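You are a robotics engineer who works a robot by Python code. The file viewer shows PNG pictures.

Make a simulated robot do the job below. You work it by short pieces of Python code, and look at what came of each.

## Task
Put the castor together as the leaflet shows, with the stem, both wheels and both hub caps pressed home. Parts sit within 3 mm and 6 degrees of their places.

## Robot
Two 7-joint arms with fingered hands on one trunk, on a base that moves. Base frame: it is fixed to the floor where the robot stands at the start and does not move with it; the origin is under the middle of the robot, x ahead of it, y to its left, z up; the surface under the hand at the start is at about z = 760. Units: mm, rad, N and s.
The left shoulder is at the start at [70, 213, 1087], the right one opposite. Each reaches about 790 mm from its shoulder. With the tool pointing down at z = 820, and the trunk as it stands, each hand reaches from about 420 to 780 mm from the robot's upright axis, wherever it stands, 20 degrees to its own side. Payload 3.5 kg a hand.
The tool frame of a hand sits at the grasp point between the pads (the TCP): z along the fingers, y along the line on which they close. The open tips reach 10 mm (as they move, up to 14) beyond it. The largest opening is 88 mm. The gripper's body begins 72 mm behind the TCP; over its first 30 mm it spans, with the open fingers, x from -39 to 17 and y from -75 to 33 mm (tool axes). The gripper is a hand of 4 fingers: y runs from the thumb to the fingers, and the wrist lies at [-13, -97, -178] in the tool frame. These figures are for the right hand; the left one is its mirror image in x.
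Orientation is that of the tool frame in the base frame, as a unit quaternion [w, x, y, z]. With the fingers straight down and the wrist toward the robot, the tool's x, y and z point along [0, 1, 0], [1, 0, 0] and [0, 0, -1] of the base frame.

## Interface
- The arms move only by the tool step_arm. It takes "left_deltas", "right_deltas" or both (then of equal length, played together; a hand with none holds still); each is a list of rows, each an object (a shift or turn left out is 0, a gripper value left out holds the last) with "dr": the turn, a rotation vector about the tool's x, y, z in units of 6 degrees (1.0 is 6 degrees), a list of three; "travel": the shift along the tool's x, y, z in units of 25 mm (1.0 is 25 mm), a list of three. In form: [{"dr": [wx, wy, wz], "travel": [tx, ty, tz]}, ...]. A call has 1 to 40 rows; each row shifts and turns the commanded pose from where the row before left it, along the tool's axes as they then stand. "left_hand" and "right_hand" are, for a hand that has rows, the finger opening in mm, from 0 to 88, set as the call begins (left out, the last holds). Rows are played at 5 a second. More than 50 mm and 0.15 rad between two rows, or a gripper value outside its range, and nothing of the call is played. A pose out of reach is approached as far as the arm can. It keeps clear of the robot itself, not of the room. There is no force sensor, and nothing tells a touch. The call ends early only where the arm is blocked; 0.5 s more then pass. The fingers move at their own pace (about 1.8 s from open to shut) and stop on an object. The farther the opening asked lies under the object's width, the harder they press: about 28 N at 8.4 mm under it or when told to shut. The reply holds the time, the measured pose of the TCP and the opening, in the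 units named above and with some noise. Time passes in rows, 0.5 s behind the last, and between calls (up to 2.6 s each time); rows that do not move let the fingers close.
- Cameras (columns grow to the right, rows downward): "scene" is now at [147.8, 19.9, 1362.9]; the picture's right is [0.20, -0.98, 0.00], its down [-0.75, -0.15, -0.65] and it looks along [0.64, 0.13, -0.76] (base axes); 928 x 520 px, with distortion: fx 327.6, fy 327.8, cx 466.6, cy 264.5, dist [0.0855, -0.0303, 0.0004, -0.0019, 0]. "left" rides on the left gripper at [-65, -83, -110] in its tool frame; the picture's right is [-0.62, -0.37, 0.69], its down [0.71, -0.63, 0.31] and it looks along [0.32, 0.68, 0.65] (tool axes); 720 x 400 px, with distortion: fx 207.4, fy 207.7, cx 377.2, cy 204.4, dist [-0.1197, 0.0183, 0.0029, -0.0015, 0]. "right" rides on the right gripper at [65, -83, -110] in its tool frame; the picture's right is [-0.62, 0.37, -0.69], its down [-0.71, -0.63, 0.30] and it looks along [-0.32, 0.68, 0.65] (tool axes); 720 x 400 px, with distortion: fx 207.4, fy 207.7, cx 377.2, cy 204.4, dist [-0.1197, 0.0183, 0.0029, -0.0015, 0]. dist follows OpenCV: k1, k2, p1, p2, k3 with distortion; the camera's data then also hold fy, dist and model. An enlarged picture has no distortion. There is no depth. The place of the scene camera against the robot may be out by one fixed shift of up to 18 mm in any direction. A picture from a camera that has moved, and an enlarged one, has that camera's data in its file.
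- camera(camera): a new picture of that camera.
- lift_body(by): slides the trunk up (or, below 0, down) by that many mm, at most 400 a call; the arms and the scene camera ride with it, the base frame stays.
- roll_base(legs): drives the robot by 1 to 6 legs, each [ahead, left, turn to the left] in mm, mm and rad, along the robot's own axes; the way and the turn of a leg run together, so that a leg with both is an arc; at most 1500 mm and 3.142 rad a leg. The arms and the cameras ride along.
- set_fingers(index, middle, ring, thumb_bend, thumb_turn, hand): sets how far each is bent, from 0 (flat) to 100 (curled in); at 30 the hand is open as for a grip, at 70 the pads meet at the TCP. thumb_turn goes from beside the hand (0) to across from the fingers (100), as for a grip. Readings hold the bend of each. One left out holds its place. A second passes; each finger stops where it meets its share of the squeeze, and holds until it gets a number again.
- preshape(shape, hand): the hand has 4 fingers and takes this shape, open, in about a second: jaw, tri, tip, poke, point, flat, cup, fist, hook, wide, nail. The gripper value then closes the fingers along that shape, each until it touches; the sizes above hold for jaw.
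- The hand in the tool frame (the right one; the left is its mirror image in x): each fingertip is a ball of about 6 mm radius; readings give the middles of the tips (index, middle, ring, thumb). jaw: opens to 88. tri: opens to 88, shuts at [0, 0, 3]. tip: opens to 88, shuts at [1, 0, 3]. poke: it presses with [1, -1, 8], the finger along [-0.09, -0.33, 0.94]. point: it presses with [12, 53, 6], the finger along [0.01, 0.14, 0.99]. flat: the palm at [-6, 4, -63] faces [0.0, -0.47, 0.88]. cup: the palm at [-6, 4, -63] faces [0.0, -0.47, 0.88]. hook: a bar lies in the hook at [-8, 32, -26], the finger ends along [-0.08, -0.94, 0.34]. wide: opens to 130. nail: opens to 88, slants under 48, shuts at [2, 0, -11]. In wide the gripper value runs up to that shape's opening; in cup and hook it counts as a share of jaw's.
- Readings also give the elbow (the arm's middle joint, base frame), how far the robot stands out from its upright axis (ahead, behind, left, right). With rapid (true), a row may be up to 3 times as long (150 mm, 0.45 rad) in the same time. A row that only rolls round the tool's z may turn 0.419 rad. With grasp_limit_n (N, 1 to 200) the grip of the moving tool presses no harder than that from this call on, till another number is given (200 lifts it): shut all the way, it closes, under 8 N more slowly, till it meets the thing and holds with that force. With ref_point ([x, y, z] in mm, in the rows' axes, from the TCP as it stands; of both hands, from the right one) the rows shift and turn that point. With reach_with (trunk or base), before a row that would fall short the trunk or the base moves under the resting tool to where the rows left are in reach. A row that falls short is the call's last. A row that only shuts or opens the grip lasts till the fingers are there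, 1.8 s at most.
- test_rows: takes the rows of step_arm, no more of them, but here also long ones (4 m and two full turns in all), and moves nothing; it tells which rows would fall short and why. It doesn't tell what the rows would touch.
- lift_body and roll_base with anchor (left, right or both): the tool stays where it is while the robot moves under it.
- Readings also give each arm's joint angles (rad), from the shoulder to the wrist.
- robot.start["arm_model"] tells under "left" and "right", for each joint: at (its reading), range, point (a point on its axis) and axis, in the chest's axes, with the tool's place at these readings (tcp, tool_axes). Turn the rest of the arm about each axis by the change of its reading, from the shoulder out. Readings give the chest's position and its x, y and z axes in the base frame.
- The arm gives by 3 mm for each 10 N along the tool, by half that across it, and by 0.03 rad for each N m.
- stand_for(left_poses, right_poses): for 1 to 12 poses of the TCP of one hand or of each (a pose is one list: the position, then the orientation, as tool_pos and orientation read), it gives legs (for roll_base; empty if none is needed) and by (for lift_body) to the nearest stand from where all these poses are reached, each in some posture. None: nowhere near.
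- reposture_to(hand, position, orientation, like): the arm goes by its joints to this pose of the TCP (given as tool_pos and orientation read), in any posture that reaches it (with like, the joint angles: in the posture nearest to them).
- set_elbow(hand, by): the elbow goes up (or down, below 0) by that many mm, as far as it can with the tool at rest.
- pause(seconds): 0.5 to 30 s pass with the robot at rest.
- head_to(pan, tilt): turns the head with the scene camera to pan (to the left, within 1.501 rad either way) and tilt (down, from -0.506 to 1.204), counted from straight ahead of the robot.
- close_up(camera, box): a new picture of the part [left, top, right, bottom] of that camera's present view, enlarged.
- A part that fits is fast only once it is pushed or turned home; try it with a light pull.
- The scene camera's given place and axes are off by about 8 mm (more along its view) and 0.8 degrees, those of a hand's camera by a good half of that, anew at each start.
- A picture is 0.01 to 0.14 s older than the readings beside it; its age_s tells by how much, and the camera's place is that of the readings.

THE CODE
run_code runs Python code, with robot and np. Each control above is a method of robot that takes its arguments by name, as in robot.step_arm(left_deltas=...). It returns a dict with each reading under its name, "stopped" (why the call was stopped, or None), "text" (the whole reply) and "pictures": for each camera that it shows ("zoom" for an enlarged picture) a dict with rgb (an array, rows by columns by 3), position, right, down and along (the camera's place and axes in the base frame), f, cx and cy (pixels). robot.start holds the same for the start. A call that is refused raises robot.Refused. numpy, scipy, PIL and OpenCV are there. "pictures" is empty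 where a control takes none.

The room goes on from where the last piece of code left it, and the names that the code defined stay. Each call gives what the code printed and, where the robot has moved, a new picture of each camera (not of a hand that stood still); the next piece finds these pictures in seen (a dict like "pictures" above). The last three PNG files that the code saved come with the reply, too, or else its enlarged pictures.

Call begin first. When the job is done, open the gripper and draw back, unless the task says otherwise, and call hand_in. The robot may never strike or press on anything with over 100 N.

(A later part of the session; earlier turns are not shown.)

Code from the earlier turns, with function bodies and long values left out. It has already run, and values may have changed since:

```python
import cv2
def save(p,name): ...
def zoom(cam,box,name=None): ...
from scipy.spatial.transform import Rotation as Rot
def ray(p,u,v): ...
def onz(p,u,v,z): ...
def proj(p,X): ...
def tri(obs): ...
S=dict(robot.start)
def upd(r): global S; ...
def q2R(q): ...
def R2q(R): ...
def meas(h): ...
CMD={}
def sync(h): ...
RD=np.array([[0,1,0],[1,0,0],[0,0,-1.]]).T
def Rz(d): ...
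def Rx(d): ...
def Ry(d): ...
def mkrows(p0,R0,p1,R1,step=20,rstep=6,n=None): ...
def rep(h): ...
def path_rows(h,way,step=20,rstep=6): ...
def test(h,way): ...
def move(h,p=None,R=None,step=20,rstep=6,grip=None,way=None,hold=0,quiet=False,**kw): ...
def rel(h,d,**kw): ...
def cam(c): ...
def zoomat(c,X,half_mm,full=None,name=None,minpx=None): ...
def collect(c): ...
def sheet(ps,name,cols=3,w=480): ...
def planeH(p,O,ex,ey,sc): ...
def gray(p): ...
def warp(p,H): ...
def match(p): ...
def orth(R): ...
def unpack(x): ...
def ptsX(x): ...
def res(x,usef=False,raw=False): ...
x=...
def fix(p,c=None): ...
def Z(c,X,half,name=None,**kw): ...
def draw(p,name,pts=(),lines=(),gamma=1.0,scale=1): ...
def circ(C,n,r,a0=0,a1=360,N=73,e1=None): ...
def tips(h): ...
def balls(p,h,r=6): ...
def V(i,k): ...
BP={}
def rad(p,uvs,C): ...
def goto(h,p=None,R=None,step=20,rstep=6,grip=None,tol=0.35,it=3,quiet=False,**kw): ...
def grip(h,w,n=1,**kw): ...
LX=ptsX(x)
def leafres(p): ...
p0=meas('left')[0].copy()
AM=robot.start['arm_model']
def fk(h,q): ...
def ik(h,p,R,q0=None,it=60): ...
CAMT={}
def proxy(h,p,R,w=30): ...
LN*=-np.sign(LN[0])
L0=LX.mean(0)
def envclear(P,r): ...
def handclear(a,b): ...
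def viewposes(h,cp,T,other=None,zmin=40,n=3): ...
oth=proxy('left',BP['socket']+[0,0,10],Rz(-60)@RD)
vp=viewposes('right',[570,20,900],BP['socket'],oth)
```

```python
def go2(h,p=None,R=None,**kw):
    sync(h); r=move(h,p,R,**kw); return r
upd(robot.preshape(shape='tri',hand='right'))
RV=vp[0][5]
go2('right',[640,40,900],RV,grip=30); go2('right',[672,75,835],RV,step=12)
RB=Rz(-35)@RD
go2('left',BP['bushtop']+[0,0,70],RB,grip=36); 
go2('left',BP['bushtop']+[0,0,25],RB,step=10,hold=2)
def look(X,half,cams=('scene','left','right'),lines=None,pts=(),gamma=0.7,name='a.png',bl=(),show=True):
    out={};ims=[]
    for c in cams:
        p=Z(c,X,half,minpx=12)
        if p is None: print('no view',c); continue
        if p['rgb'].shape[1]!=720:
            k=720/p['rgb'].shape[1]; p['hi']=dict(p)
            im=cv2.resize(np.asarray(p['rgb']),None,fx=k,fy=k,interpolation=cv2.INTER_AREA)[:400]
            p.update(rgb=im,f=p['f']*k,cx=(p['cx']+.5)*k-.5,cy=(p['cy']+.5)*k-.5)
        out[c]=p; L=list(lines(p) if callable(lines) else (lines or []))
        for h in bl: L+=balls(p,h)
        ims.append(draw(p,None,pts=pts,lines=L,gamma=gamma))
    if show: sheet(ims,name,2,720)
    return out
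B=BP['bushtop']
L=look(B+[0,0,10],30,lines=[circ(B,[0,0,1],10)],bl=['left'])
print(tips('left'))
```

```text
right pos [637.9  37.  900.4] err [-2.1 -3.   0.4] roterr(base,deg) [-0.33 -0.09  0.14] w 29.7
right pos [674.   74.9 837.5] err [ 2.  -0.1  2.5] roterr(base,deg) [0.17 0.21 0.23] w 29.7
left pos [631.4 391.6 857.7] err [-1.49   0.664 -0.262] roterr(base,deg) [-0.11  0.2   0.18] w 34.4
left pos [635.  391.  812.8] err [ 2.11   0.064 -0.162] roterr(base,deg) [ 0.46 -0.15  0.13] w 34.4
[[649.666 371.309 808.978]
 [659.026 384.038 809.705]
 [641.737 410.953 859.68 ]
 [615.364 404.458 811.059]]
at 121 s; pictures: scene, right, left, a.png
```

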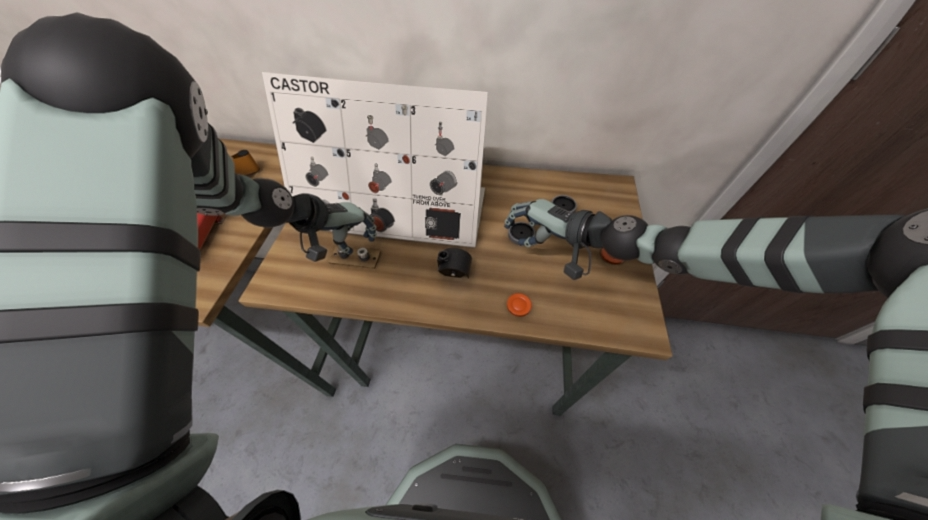

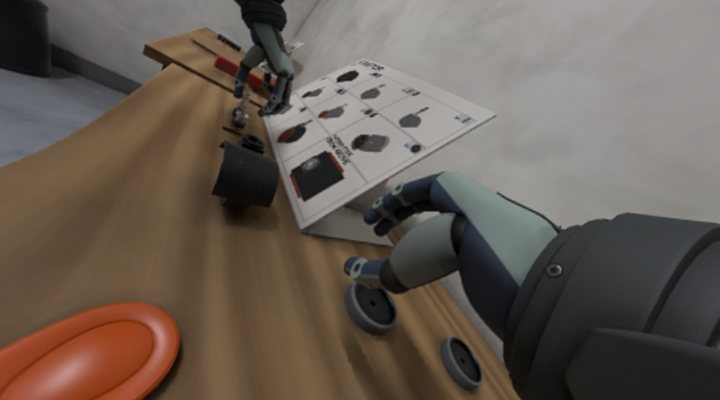

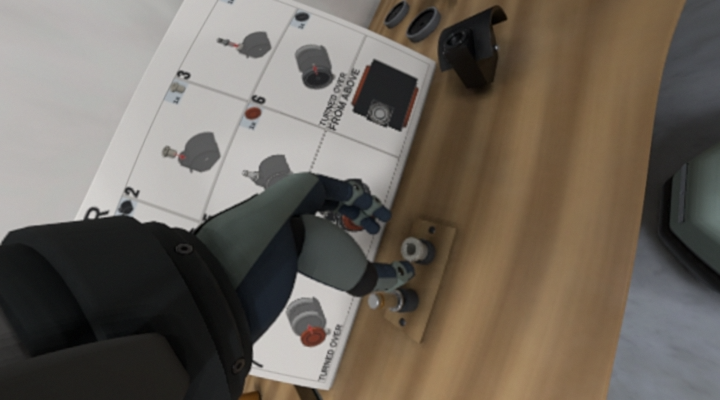

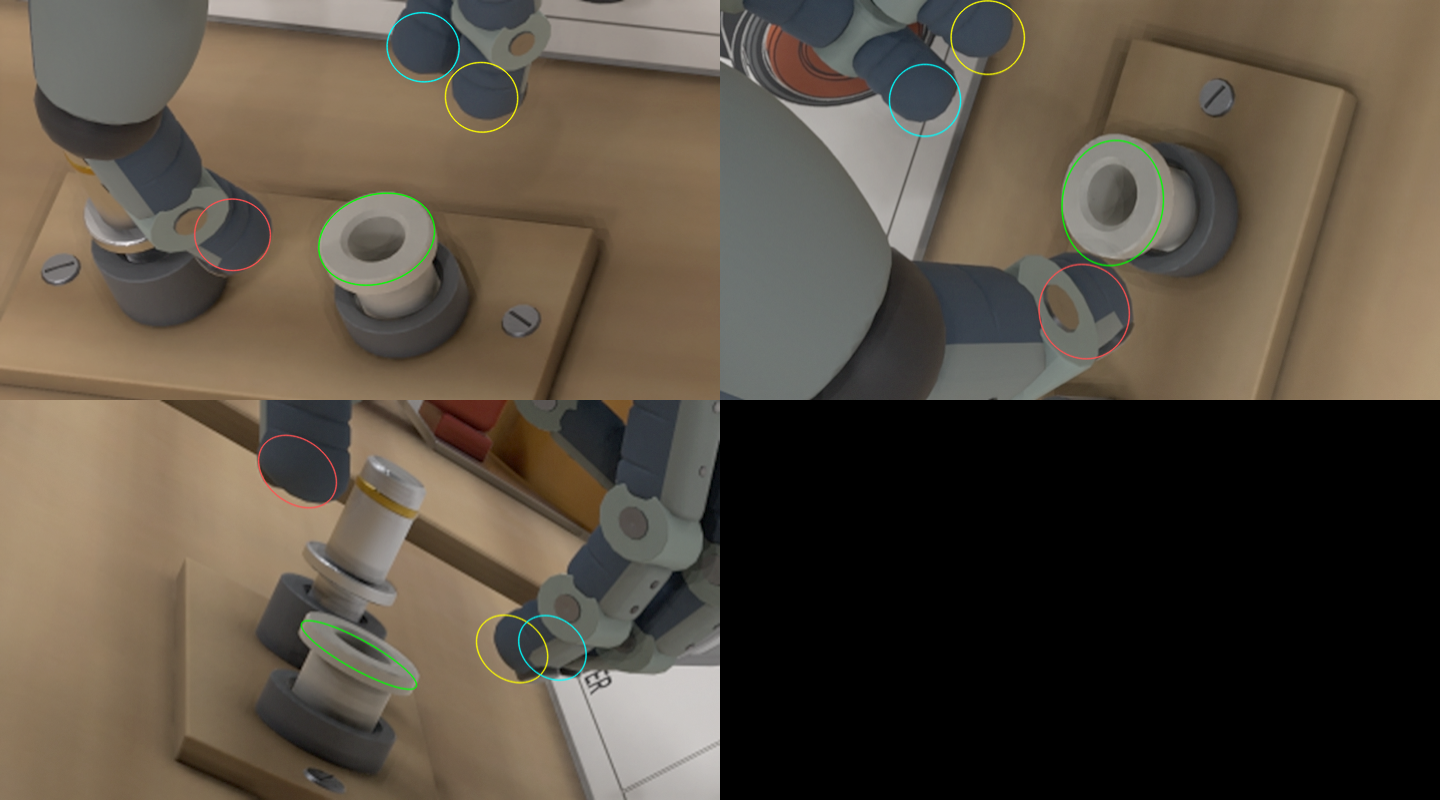

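```python
rel('left',[-1.5,-0.3,-24.5],step=6,hold=2)
L=look(B,24,lines=[circ(B,[0,0,1],10)],bl=['left'])
print(tips('left'))
```

```text
left pos [633.8 391.1 789.5] err [2.41  0.464 1.038] roterr(base,deg) [ 0.46 -0.15  0.13] w 34.4
[[648.466 371.409 785.678]
 [657.826 384.138 786.405]
 [640.537 411.053 836.38 ]
 [614.164 404.558 787.759]]
at 123 s; pictures: scene, left, a.png
```

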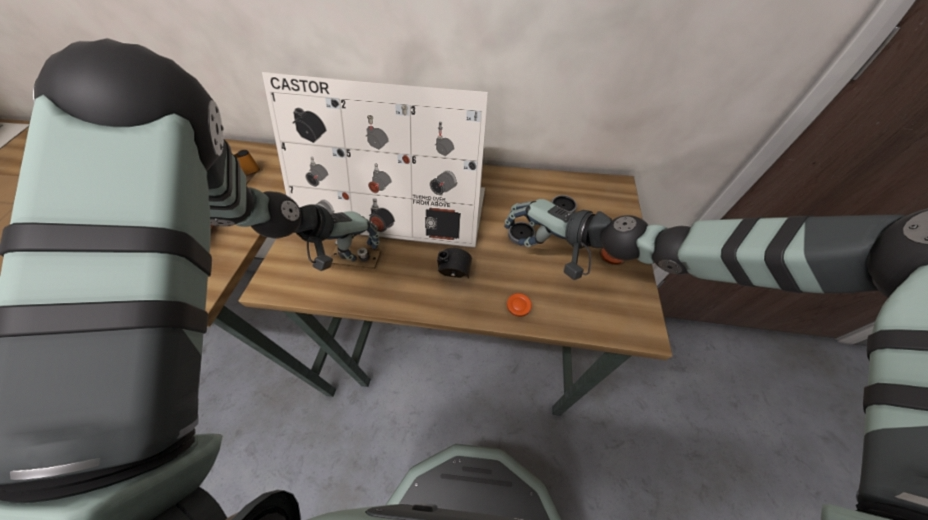

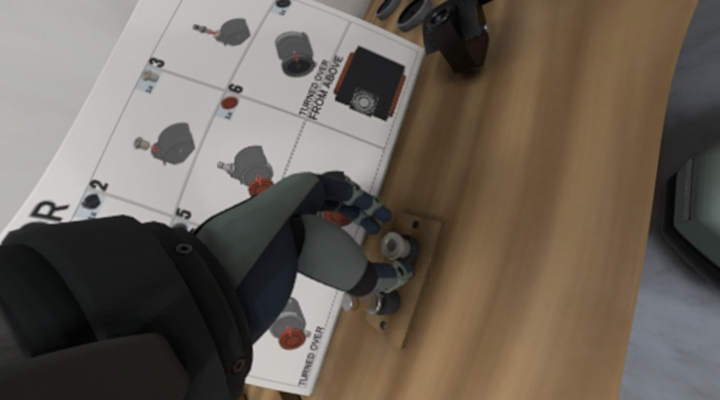

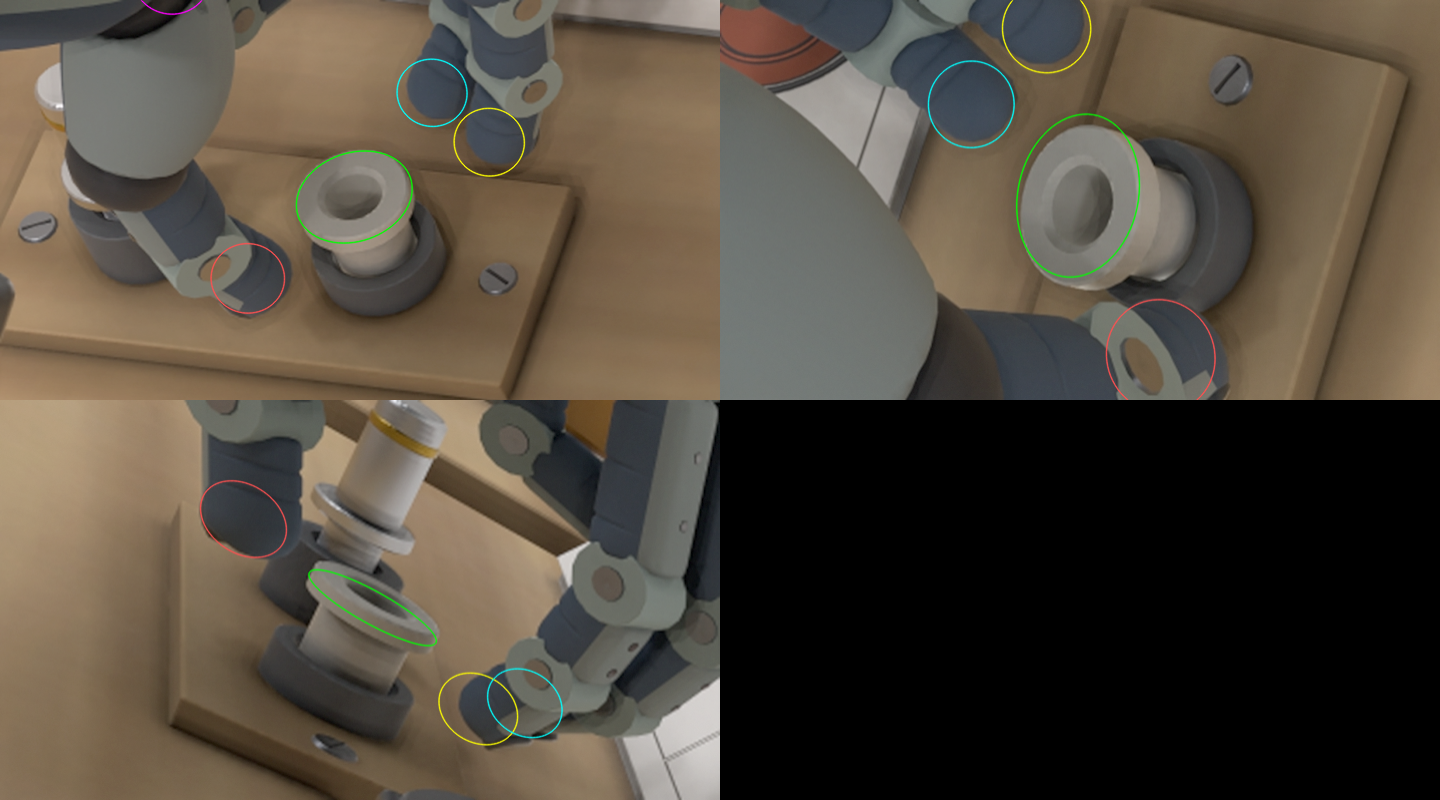

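```python
rel('left',[-2.3,0.8,-1.2],hold=2); grip('left',25,2)
L=look(B,22,lines=[circ(B,[0,0,1],10)],bl=['left'])
print(tips('left'))
```

```text
left pos [631.1 392.1 788.1] err [2.01  0.664 0.838] roterr(base,deg) [ 0.46 -0.15  0.13] w 34.4
left w 25.0 [[-6.7, 18.4, 3.5], [8.6, 18.6, 3.0], [20.6, -6.0, -46.7], [0.8, -18.7, 2.3]] [59.0, 58.0, 95.0, 59.0, 100.0]
[[642.465 376.115 784.355]
 [651.377 388.548 784.965]
 [638.063 412.013 834.879]
 [616.315 403.468 785.804]]
at 125 s; pictures: scene, left, a.png
```

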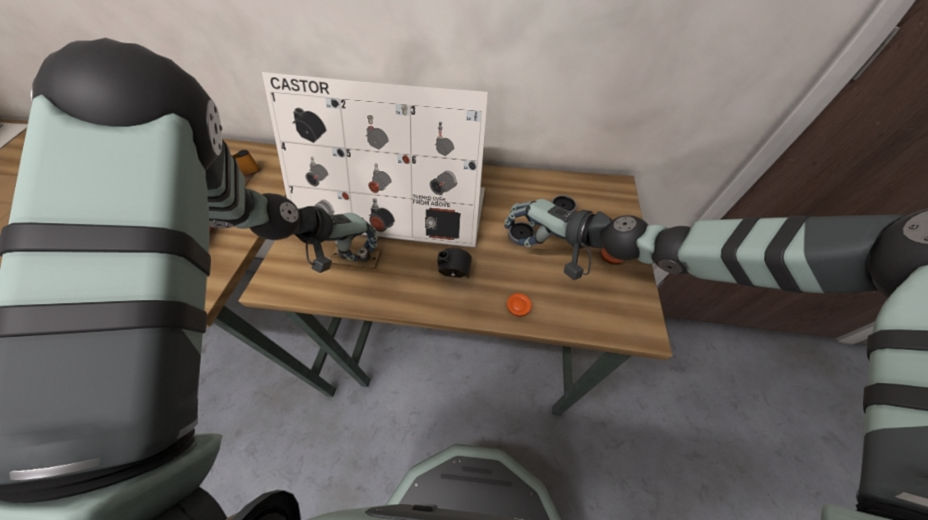

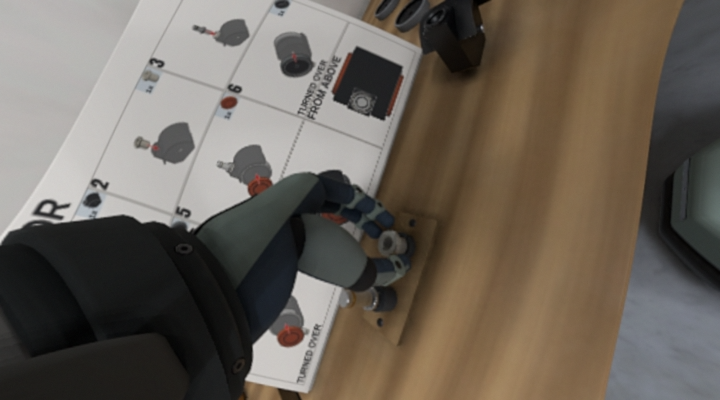

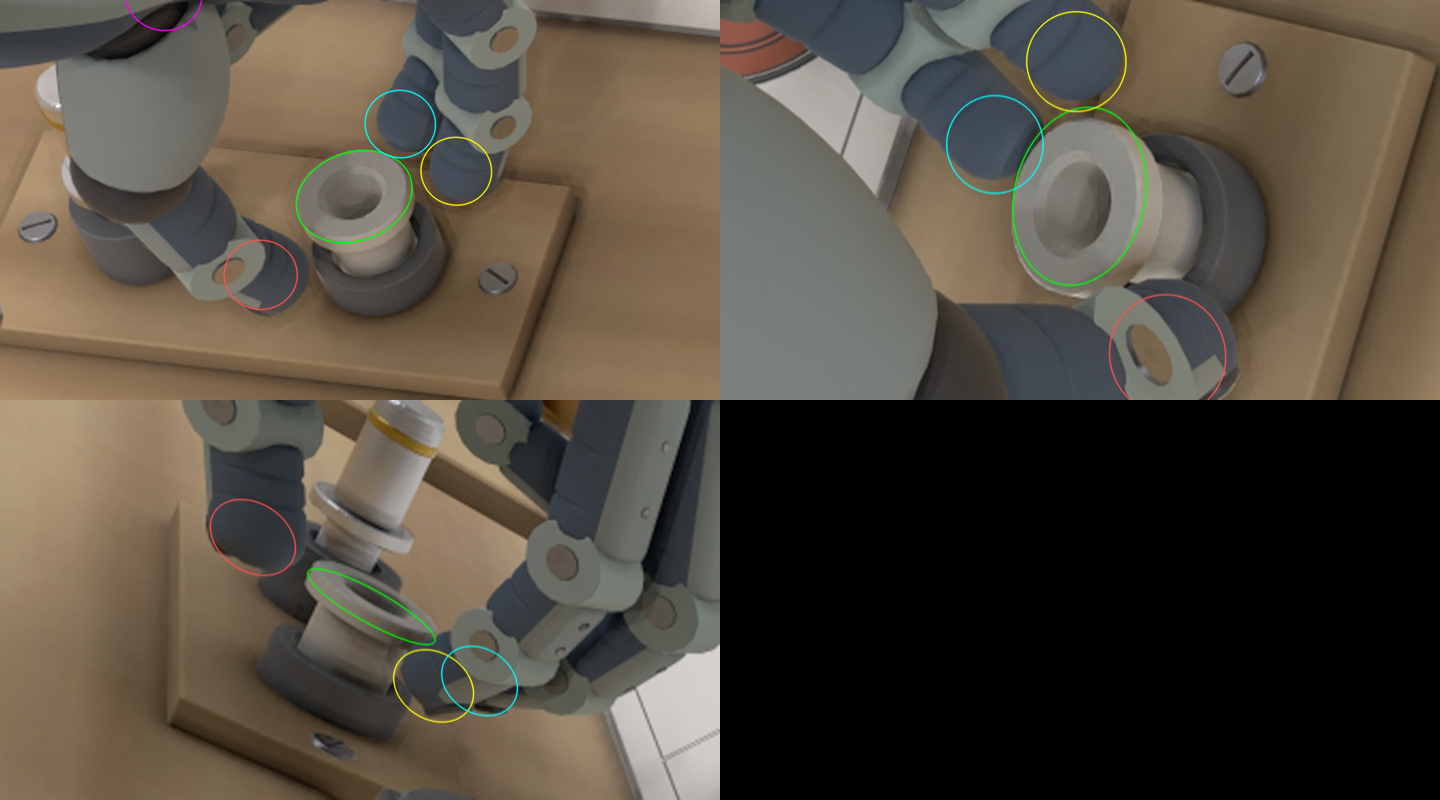

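```python
grip('left',0,6,grasp_limit_n=7)
upd(robot.pause(seconds=1.0)); rep('left'); print(S['left_fingertips'])
L=look(B,22,lines=[circ(B,[0,0,1],10)],bl=['left'])
```

```text
left w 13.1 [[-8.0, 10.9, 3.4], [6.7, 12.9, 3.0], [20.8, -5.8, -51.9], [-1.4, -13.5, 2.7]] [65.0, 63.0, 100.0, 64.0, 100.0]
left pos [631.3 392.1 787.6] err [2.21  0.664 0.338] roterr(base,deg) [0.51 0.01 0.13] w 13.1
[[-8.0, 10.9, 3.4], [6.7, 12.9, 3.0], [21.3, -4.5, -54.0], [-1.4, -13.5, 2.7]]
at 127 s; pictures: scene, left, a.png
```

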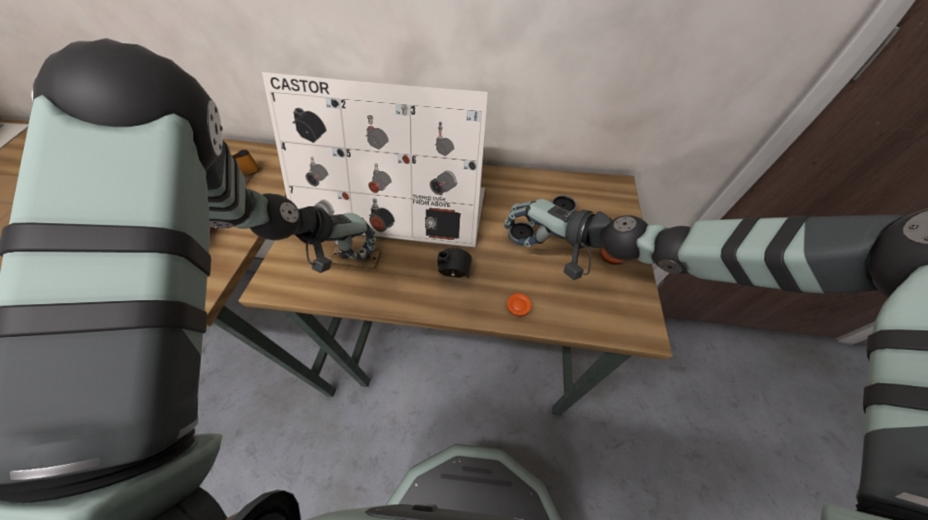

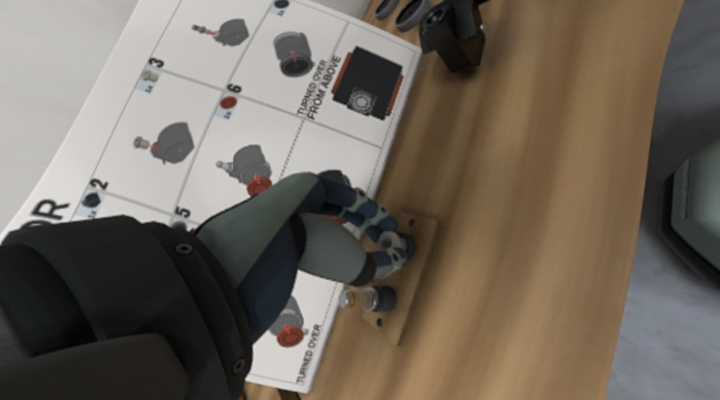

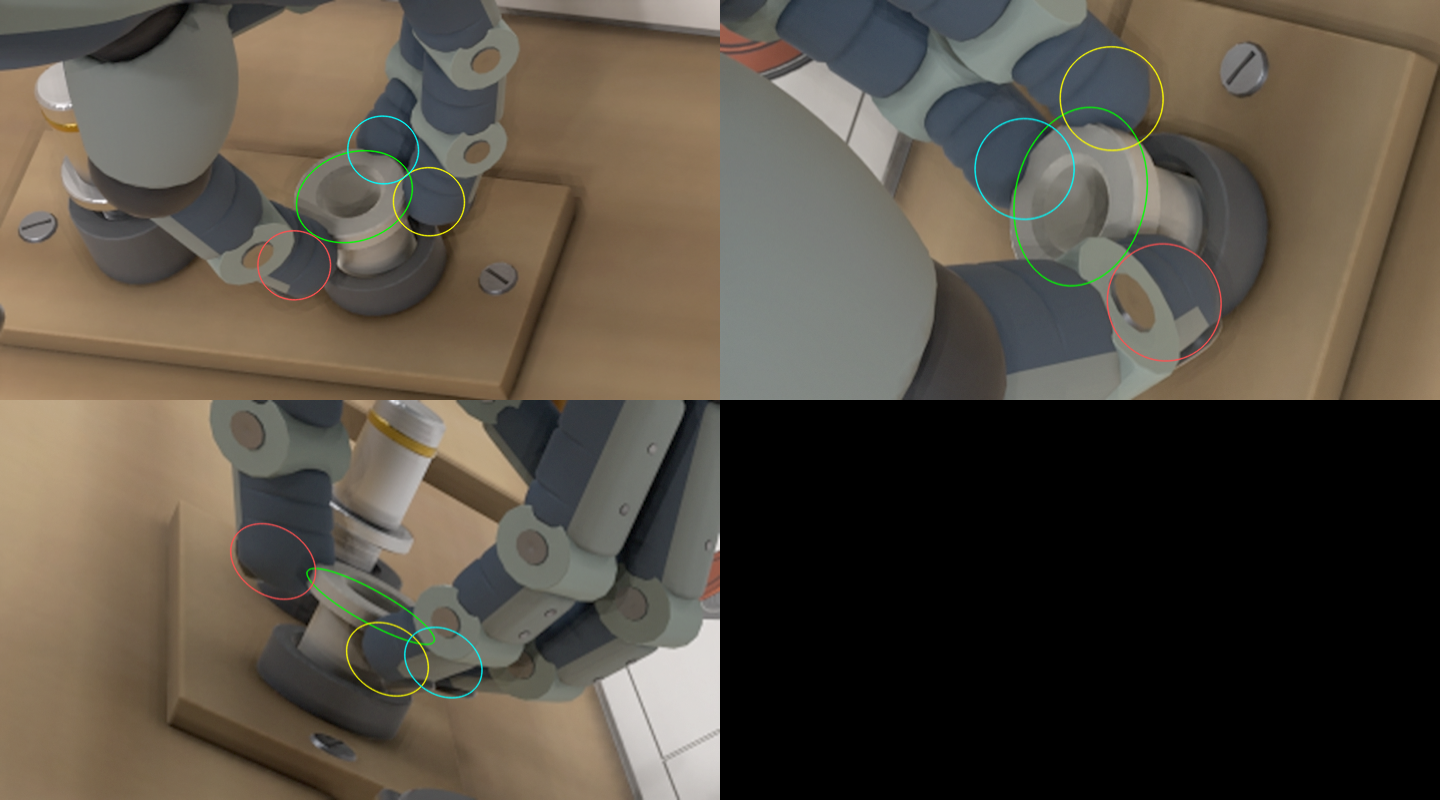

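```python
rel('left',[0,0,16],step=3,quiet=True); rel('left',[0,0,34],step=8,hold=2)
L=look(meas('left')[0]-[0,0,12],26)
```

```text
left pos [630.4 392.6 838.8] err [1.31  1.164 1.538] roterr(base,deg) [0.51 0.01 0.13] w 13.1
at 131 s; pictures: scene, left, a.png
```

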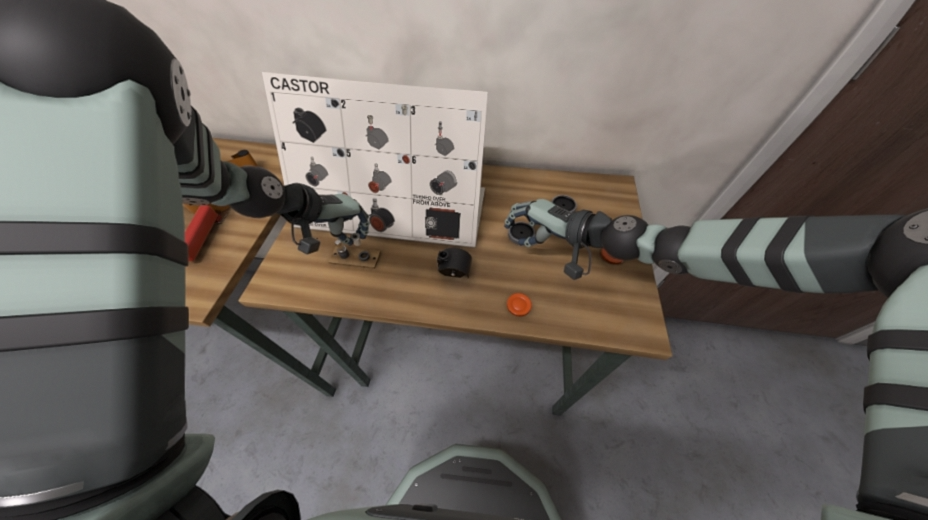

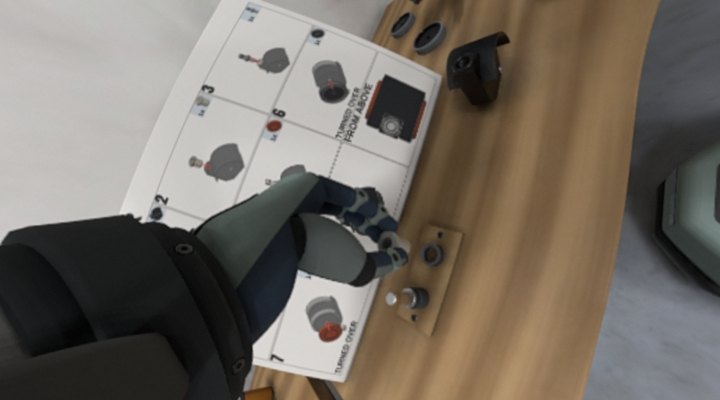

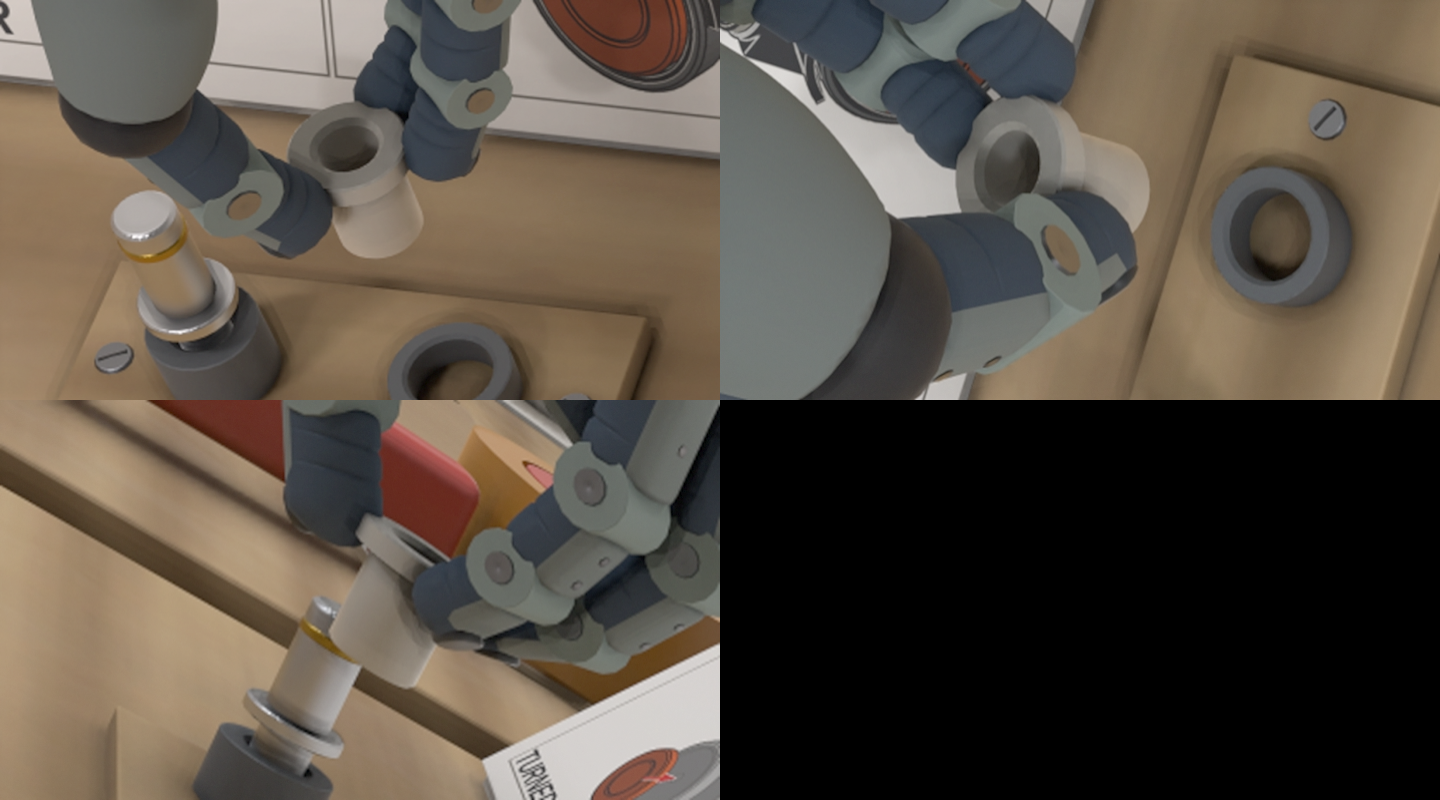

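```python
RB2=Rz(-60)@RD
SK=BP['socket']
print(test('left',[([625,380,875],None),(SK+[0,0,55],RB2),(SK+[0,0,32],RB2)]))
move('left',way=[([625,380,875],None),(SK+[0,0,55],RB2)],step=15)
go2('left',SK+[0,0,32],RB2,step=6,hold=2)
L=look(SK+[0,0,12],24,gamma=0.55,lines=[circ(SK,[0,0,1],11)])
```

```text
every row is in reach
left fingertips at the last pose, as now bent (base frame): [[617.0, 202.0, 850.0], [631.0, 207.0, 851.0], [634.0, 230.0, 908.0], [611.0, 226.0, 852.0]]
left pos [619.9 215.4 878.7] err [3.333 0.309 1.53 ] roterr(base,deg) [ 0.36 -0.02  0.13] w 0.2
left pos [616.9 216.4 852.3] err [ 0.333  1.309 -1.87 ] roterr(base,deg) [-0.11 -0.03  0.13] w 0.2
at 137 s; pictures: scene, left, a.png
```

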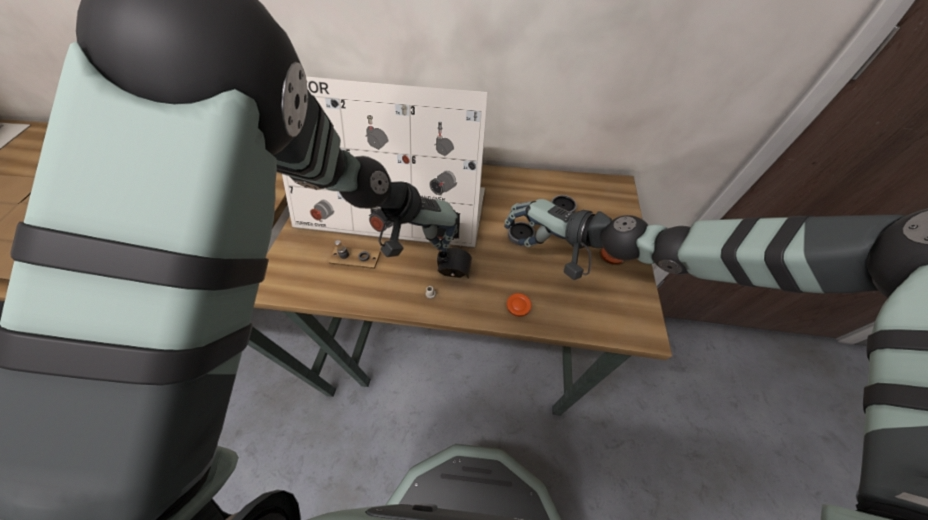

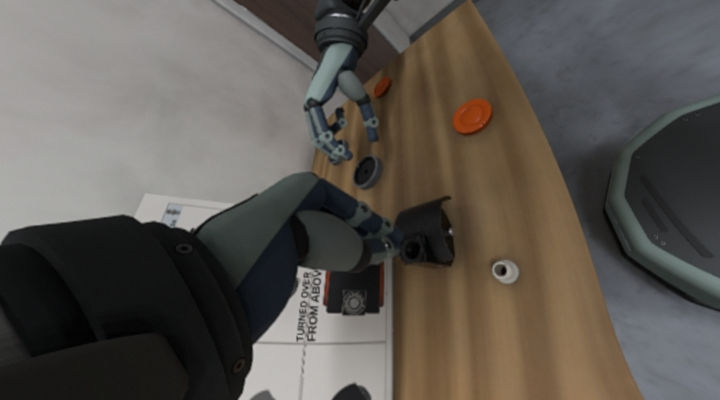

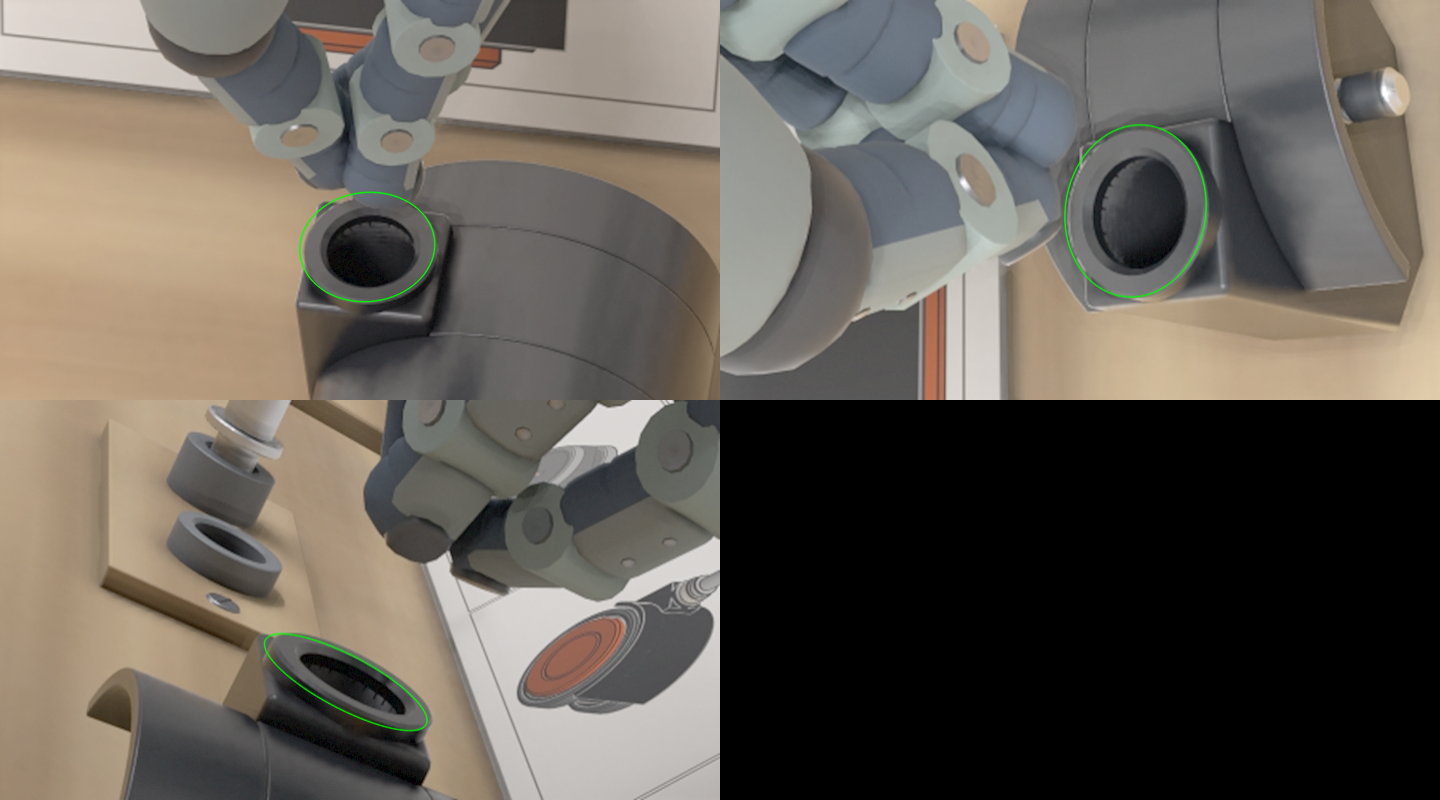

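```python
upd(robot.pause(seconds=1.0))
sc=fix(cam('scene'),'scene'); B0=onz(sc,431,292,770); print(B0)
L=look(B0,24,gamma=0.8)
```

```text
[559.606 234.176 770.   ]
at 141 s; pictures: scene, a.png
```

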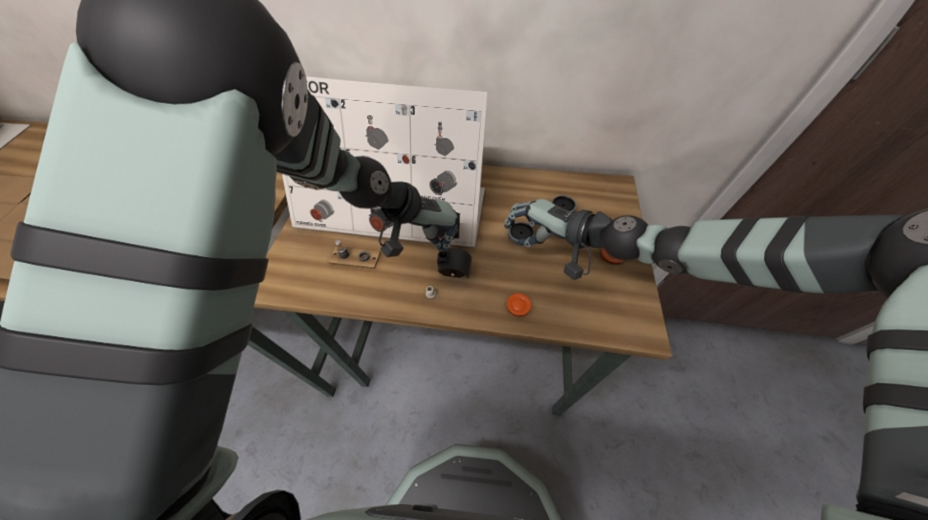

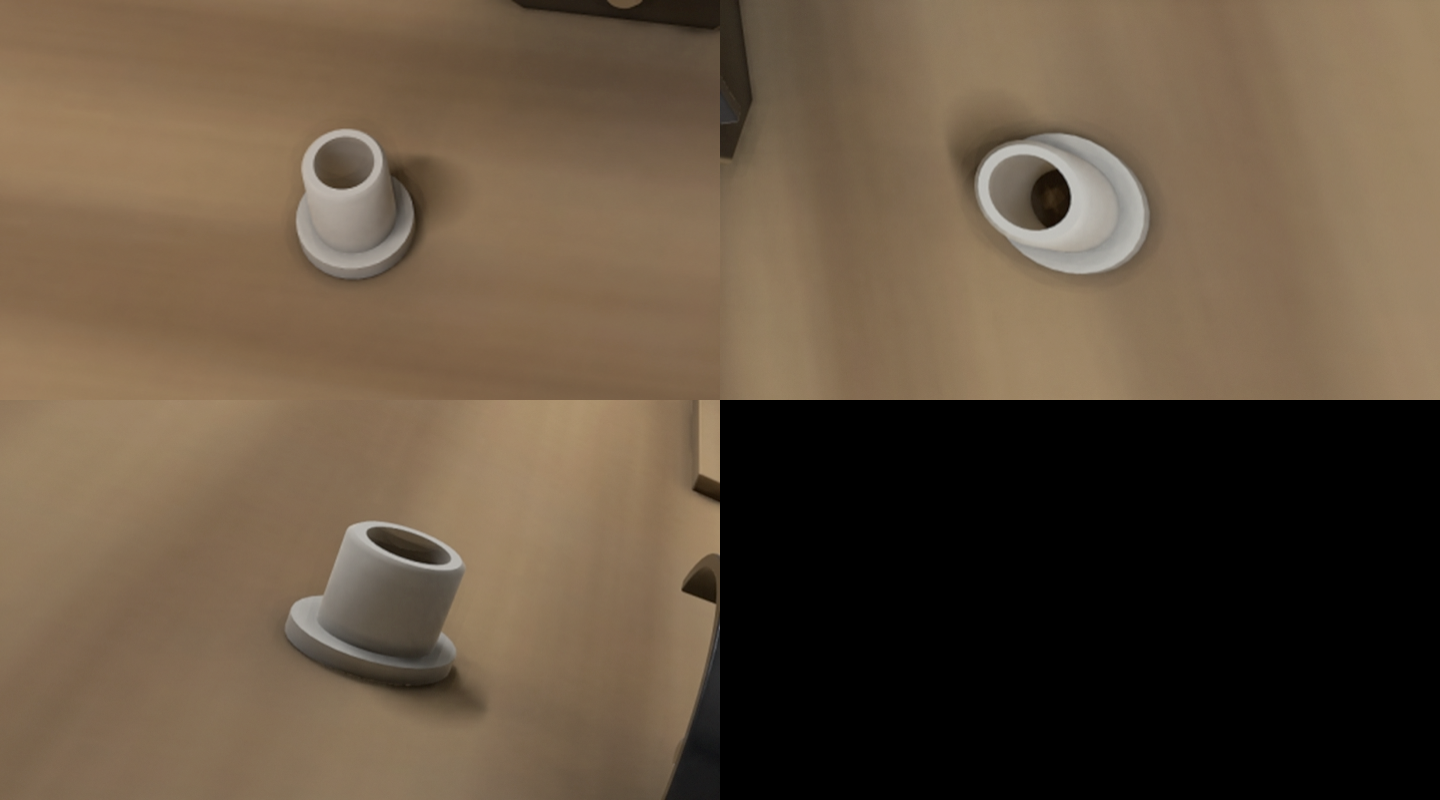

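```python
def P_(L,c,u,v):
    i=list(L).index(c); return (L[c],u-720*(i%2),v-400*(i//2))
def T3(L,**kw):
    X,e=tri([P_(L,c,*uv) for c,uv in kw.items()]); print(X,np.round(e,2)); return X
BU=T3(L,scene=(344,163),left=(1029,192),right=(408,545))
T3(L,scene=(344,163),left=(1029,192))
def Rt(yaw,lean=0,pitch=0): return Rz(yaw)@Rx(lean)@Ry(-pitch)@RD
# lean>0: wrist goes toward -y (at yaw 0)
for nm,p,R in [('R1',[BU[0],BU[1],776],Rt(-80,48)),('R1b',[BU[0],BU[1],776],Rt(-60,48)),('R2',[565,310,772],Rt(-30,-45)),('R2b',[565,310,772],Rt(-45,-45)),('R1c',[565,310,772],Rt(-30,35)),('R1d',[565,310,772],Rt(-45,35)),('R2s',SK+[0,0,15],Rt(-10,-45))]:
    p=np.array(p,float);q,e,mg=ik('left',p,R);px=proxy('left',p,R)
    print(nm,'z',R[:,2],'ik',round(e,4),round(mg,2),q.round(2),'env',np.round(envclear(px[0][3:],px[1][3:]),0),'cam',px[0][-2].round(0))
for u,v in[(300,308),(430,324),(560,340)]: print(onz(sc,u,v,761))
```

```text
[559.696 236.081 782.731] [0.67 0.53 0.52]
[560.136 236.062 780.897] [0.41 0.41]
R1 z [ 0.732  0.129 -0.669] ik 0.0012 0.1 [ 1.88 -0.13 -0.32  2.18 -1.37  0.87 -2.38] env [ 18. 120.] cam [415. 300. 807.]
R1b z [ 0.644  0.372 -0.669] ik 0.0009 0.04 [ 2.08 -0.36  0.12  2.26  0.14  1.21 -0.83] env [ 18. 109.] cam [402. 247. 807.]
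R2 z [-0.354 -0.612 -0.707] ik 0.0013 0.31 [ 1.82  0.45 -0.23  1.46 -1.15 -0.31 -0.34] env [ 6. 65.] cam [508. 386. 901.]
R2b z [-0.5   -0.5   -0.707] ik 0.0001 0.25 [ 1.7   0.46 -0.11  1.18 -1.22 -0.6  -0.29] env [ 6. 60.] cam [529. 399. 901.]
R1c z [ 0.287  0.497 -0.819] ik 0.0008 0.01 [ 2.13 -0.39  0.07  2.22  0.4   0.85 -0.1 ] env [19. 89.] cam [428. 249. 831.]
R1d z [ 0.406  0.406 -0.819] ik 0.0 0.06 [ 2.1  -0.34 -0.24  2.24 -0.39  0.98 -0.88] env [19. 96.] cam [417. 287. 831.]
R2s z [-0.123 -0.696 -0.707] ik 0.0006 0.58 [ 2.09  0.22 -0.13  1.81 -0.89  0.15 -0.1 ] env [71. 57.] cam [536. 267. 967.]
[506.379 483.765 761.   ]
[494.987 226.399 761.   ]
[487.206 -19.064 761.   ]
at 141 s; pictures: none, as the robot has not moved
```

```python
def ikbest(h,p,R,q0=None):
    rg=np.array(AM[h]['range']);q,e,mg=ik(h,p,R,q0)
    for _ in range(40):
        pt,Rt_,P,A=fk(h,q);J=np.r_[np.cross(A,pt-P).T/300,A.T];n=np.linalg.svd(J)[2][-1]
        m=np.minimum(q-rg[:,0],rg[:,1]-q);g=np.where(q-rg[:,0]<rg[:,1]-q,1,-1)/(m+0.05)**3
        s=n@g
        q2,e2,mg2=ik(h,p,R,np.clip(q+0.08*np.sign(s)*n,rg[:,0]+.01,rg[:,1]-.01),it=8)
        if e2<max(e,3e-3) and mg2>=mg-1e-3: q,e,mg=q2,e2,mg2
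        else: break
    return q,e,mg
for sh_ in([0,0,0],[-80,0,0],[-80,-60,0],[0,-80,0],[0,0,80],[0,0,-100]):
    o=[]
    for p,R in [([560,236,776],Rt(-80,48)),([560,236,776],Rt(-60,48)),([565,310,772],Rt(-45,-45)),([565,310,772],Rt(-45,35)),([565,310,772],Rt(-20,35)),(SK+[0,0,15],Rt(-10,-45))]:
        q,e,mg=ikbest('left',np.array(p,float)-sh_,R);o.append(round(mg,2) if e<5e-3 else None)
    print(sh_,o)
print(test('left',[([580,260,880],None),([560,236,830],Rt(-80,48)),([560,236,776],None)]))
```

```text
[0, 0, 0] [np.float64(0.32), np.float64(0.26), np.float64(1.13), np.float64(0.27), np.float64(0.37), np.float64(0.69)]
[-80, 0, 0] [np.float64(0.59), np.float64(0.52), np.float64(0.84), np.float64(0.56), np.float64(0.58), np.float64(1.04)]
[-80, -60, 0] [np.float64(0.61), np.float64(0.5), np.float64(0.61), np.float64(0.58), np.float64(0.64), np.float64(1.09)]
[0, -80, 0] [np.float64(0.34), np.float64(0.26), np.float64(0.93), np.float64(0.32), np.float64(0.33), np.float64(0.76)]
[0, 0, 80] [np.float64(0.42), np.float64(0.5), np.float64(1.1), np.float64(0.47), np.float64(0.43), np.float64(0.84)]
[0, 0, -100] [np.float64(0.12), np.float64(0.08), np.float64(0.94), np.float64(0.13), np.float64(0.21), np.float64(0.57)]
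every row is in reach
left fingertips at the last pose, as now bent (base frame): [[557.0, 233.0, 767.0], [567.0, 235.0, 778.0], [536.0, 238.0, 822.0], [560.0, 240.0, 772.0]]
at 143 s; pictures: scene
```

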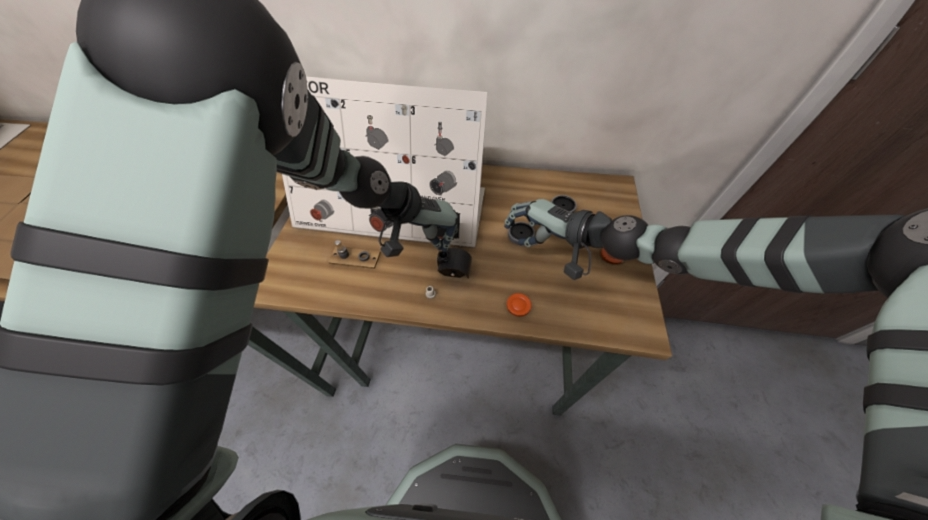

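```python
R1=Rt(-80,48); R2=Rt(-45,-47)
def pin(X,R,off=(0,0,2.7)): return np.array(X,float)-R@np.array(off,float)
G=np.array([559.8,236.1,775.5])
print(test('left',[([580,260,880],None),(G+[0,0,50],R1),(G,None),(G+[0,0,25],None),([565,310,800],R2),([565,310,772],R2)]))
sync('left'); move('left',[585,255,885],None,grip=30)
upd(robot.preshape(shape='tip',hand='left'))
move('left',pin(G+[0,0,55],R1),R1,grip=30)
go2('left',pin(G+[0,0,20],R1),R1,step=8,hold=2)
L=look(G+[0,0,8],26,bl=['left'],lines=[circ(BU,[0,0,1],7)])
print(tips('left'),S['left_joint angles'])
```

```text
every row is in reach
left fingertips at the last pose, as now bent (base frame): [[560.0, 304.0, 773.0], [568.0, 311.0, 762.0], [595.0, 349.0, 788.0], [560.0, 311.0, 768.0]]
left pos [582.5 254.1 887.7] err [-2.5 -0.9  2.7] roterr(base,deg) [ 0.06 -0.22 -0.33] w 27.0
left pos [555.1 234.  831.9] err [-2.724 -1.752 -0.407] roterr(base,deg) [0.19 0.03 0.01] w 30.6
left pos [558.7 238.3 796.5] err [ 0.876  2.548 -0.807] roterr(base,deg) [-0.14 -0.36 -0.03] w 30.6
[[564.362 218.17  794.711]
 [533.017 236.739 828.081]
 [537.249 240.785 843.015]
 [556.851 259.801 795.403]] [1.986, 0.042, -0.188, 2.258, -1.203, 0.808, -2.443]
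at 151 s; pictures: scene, left, a.png
```

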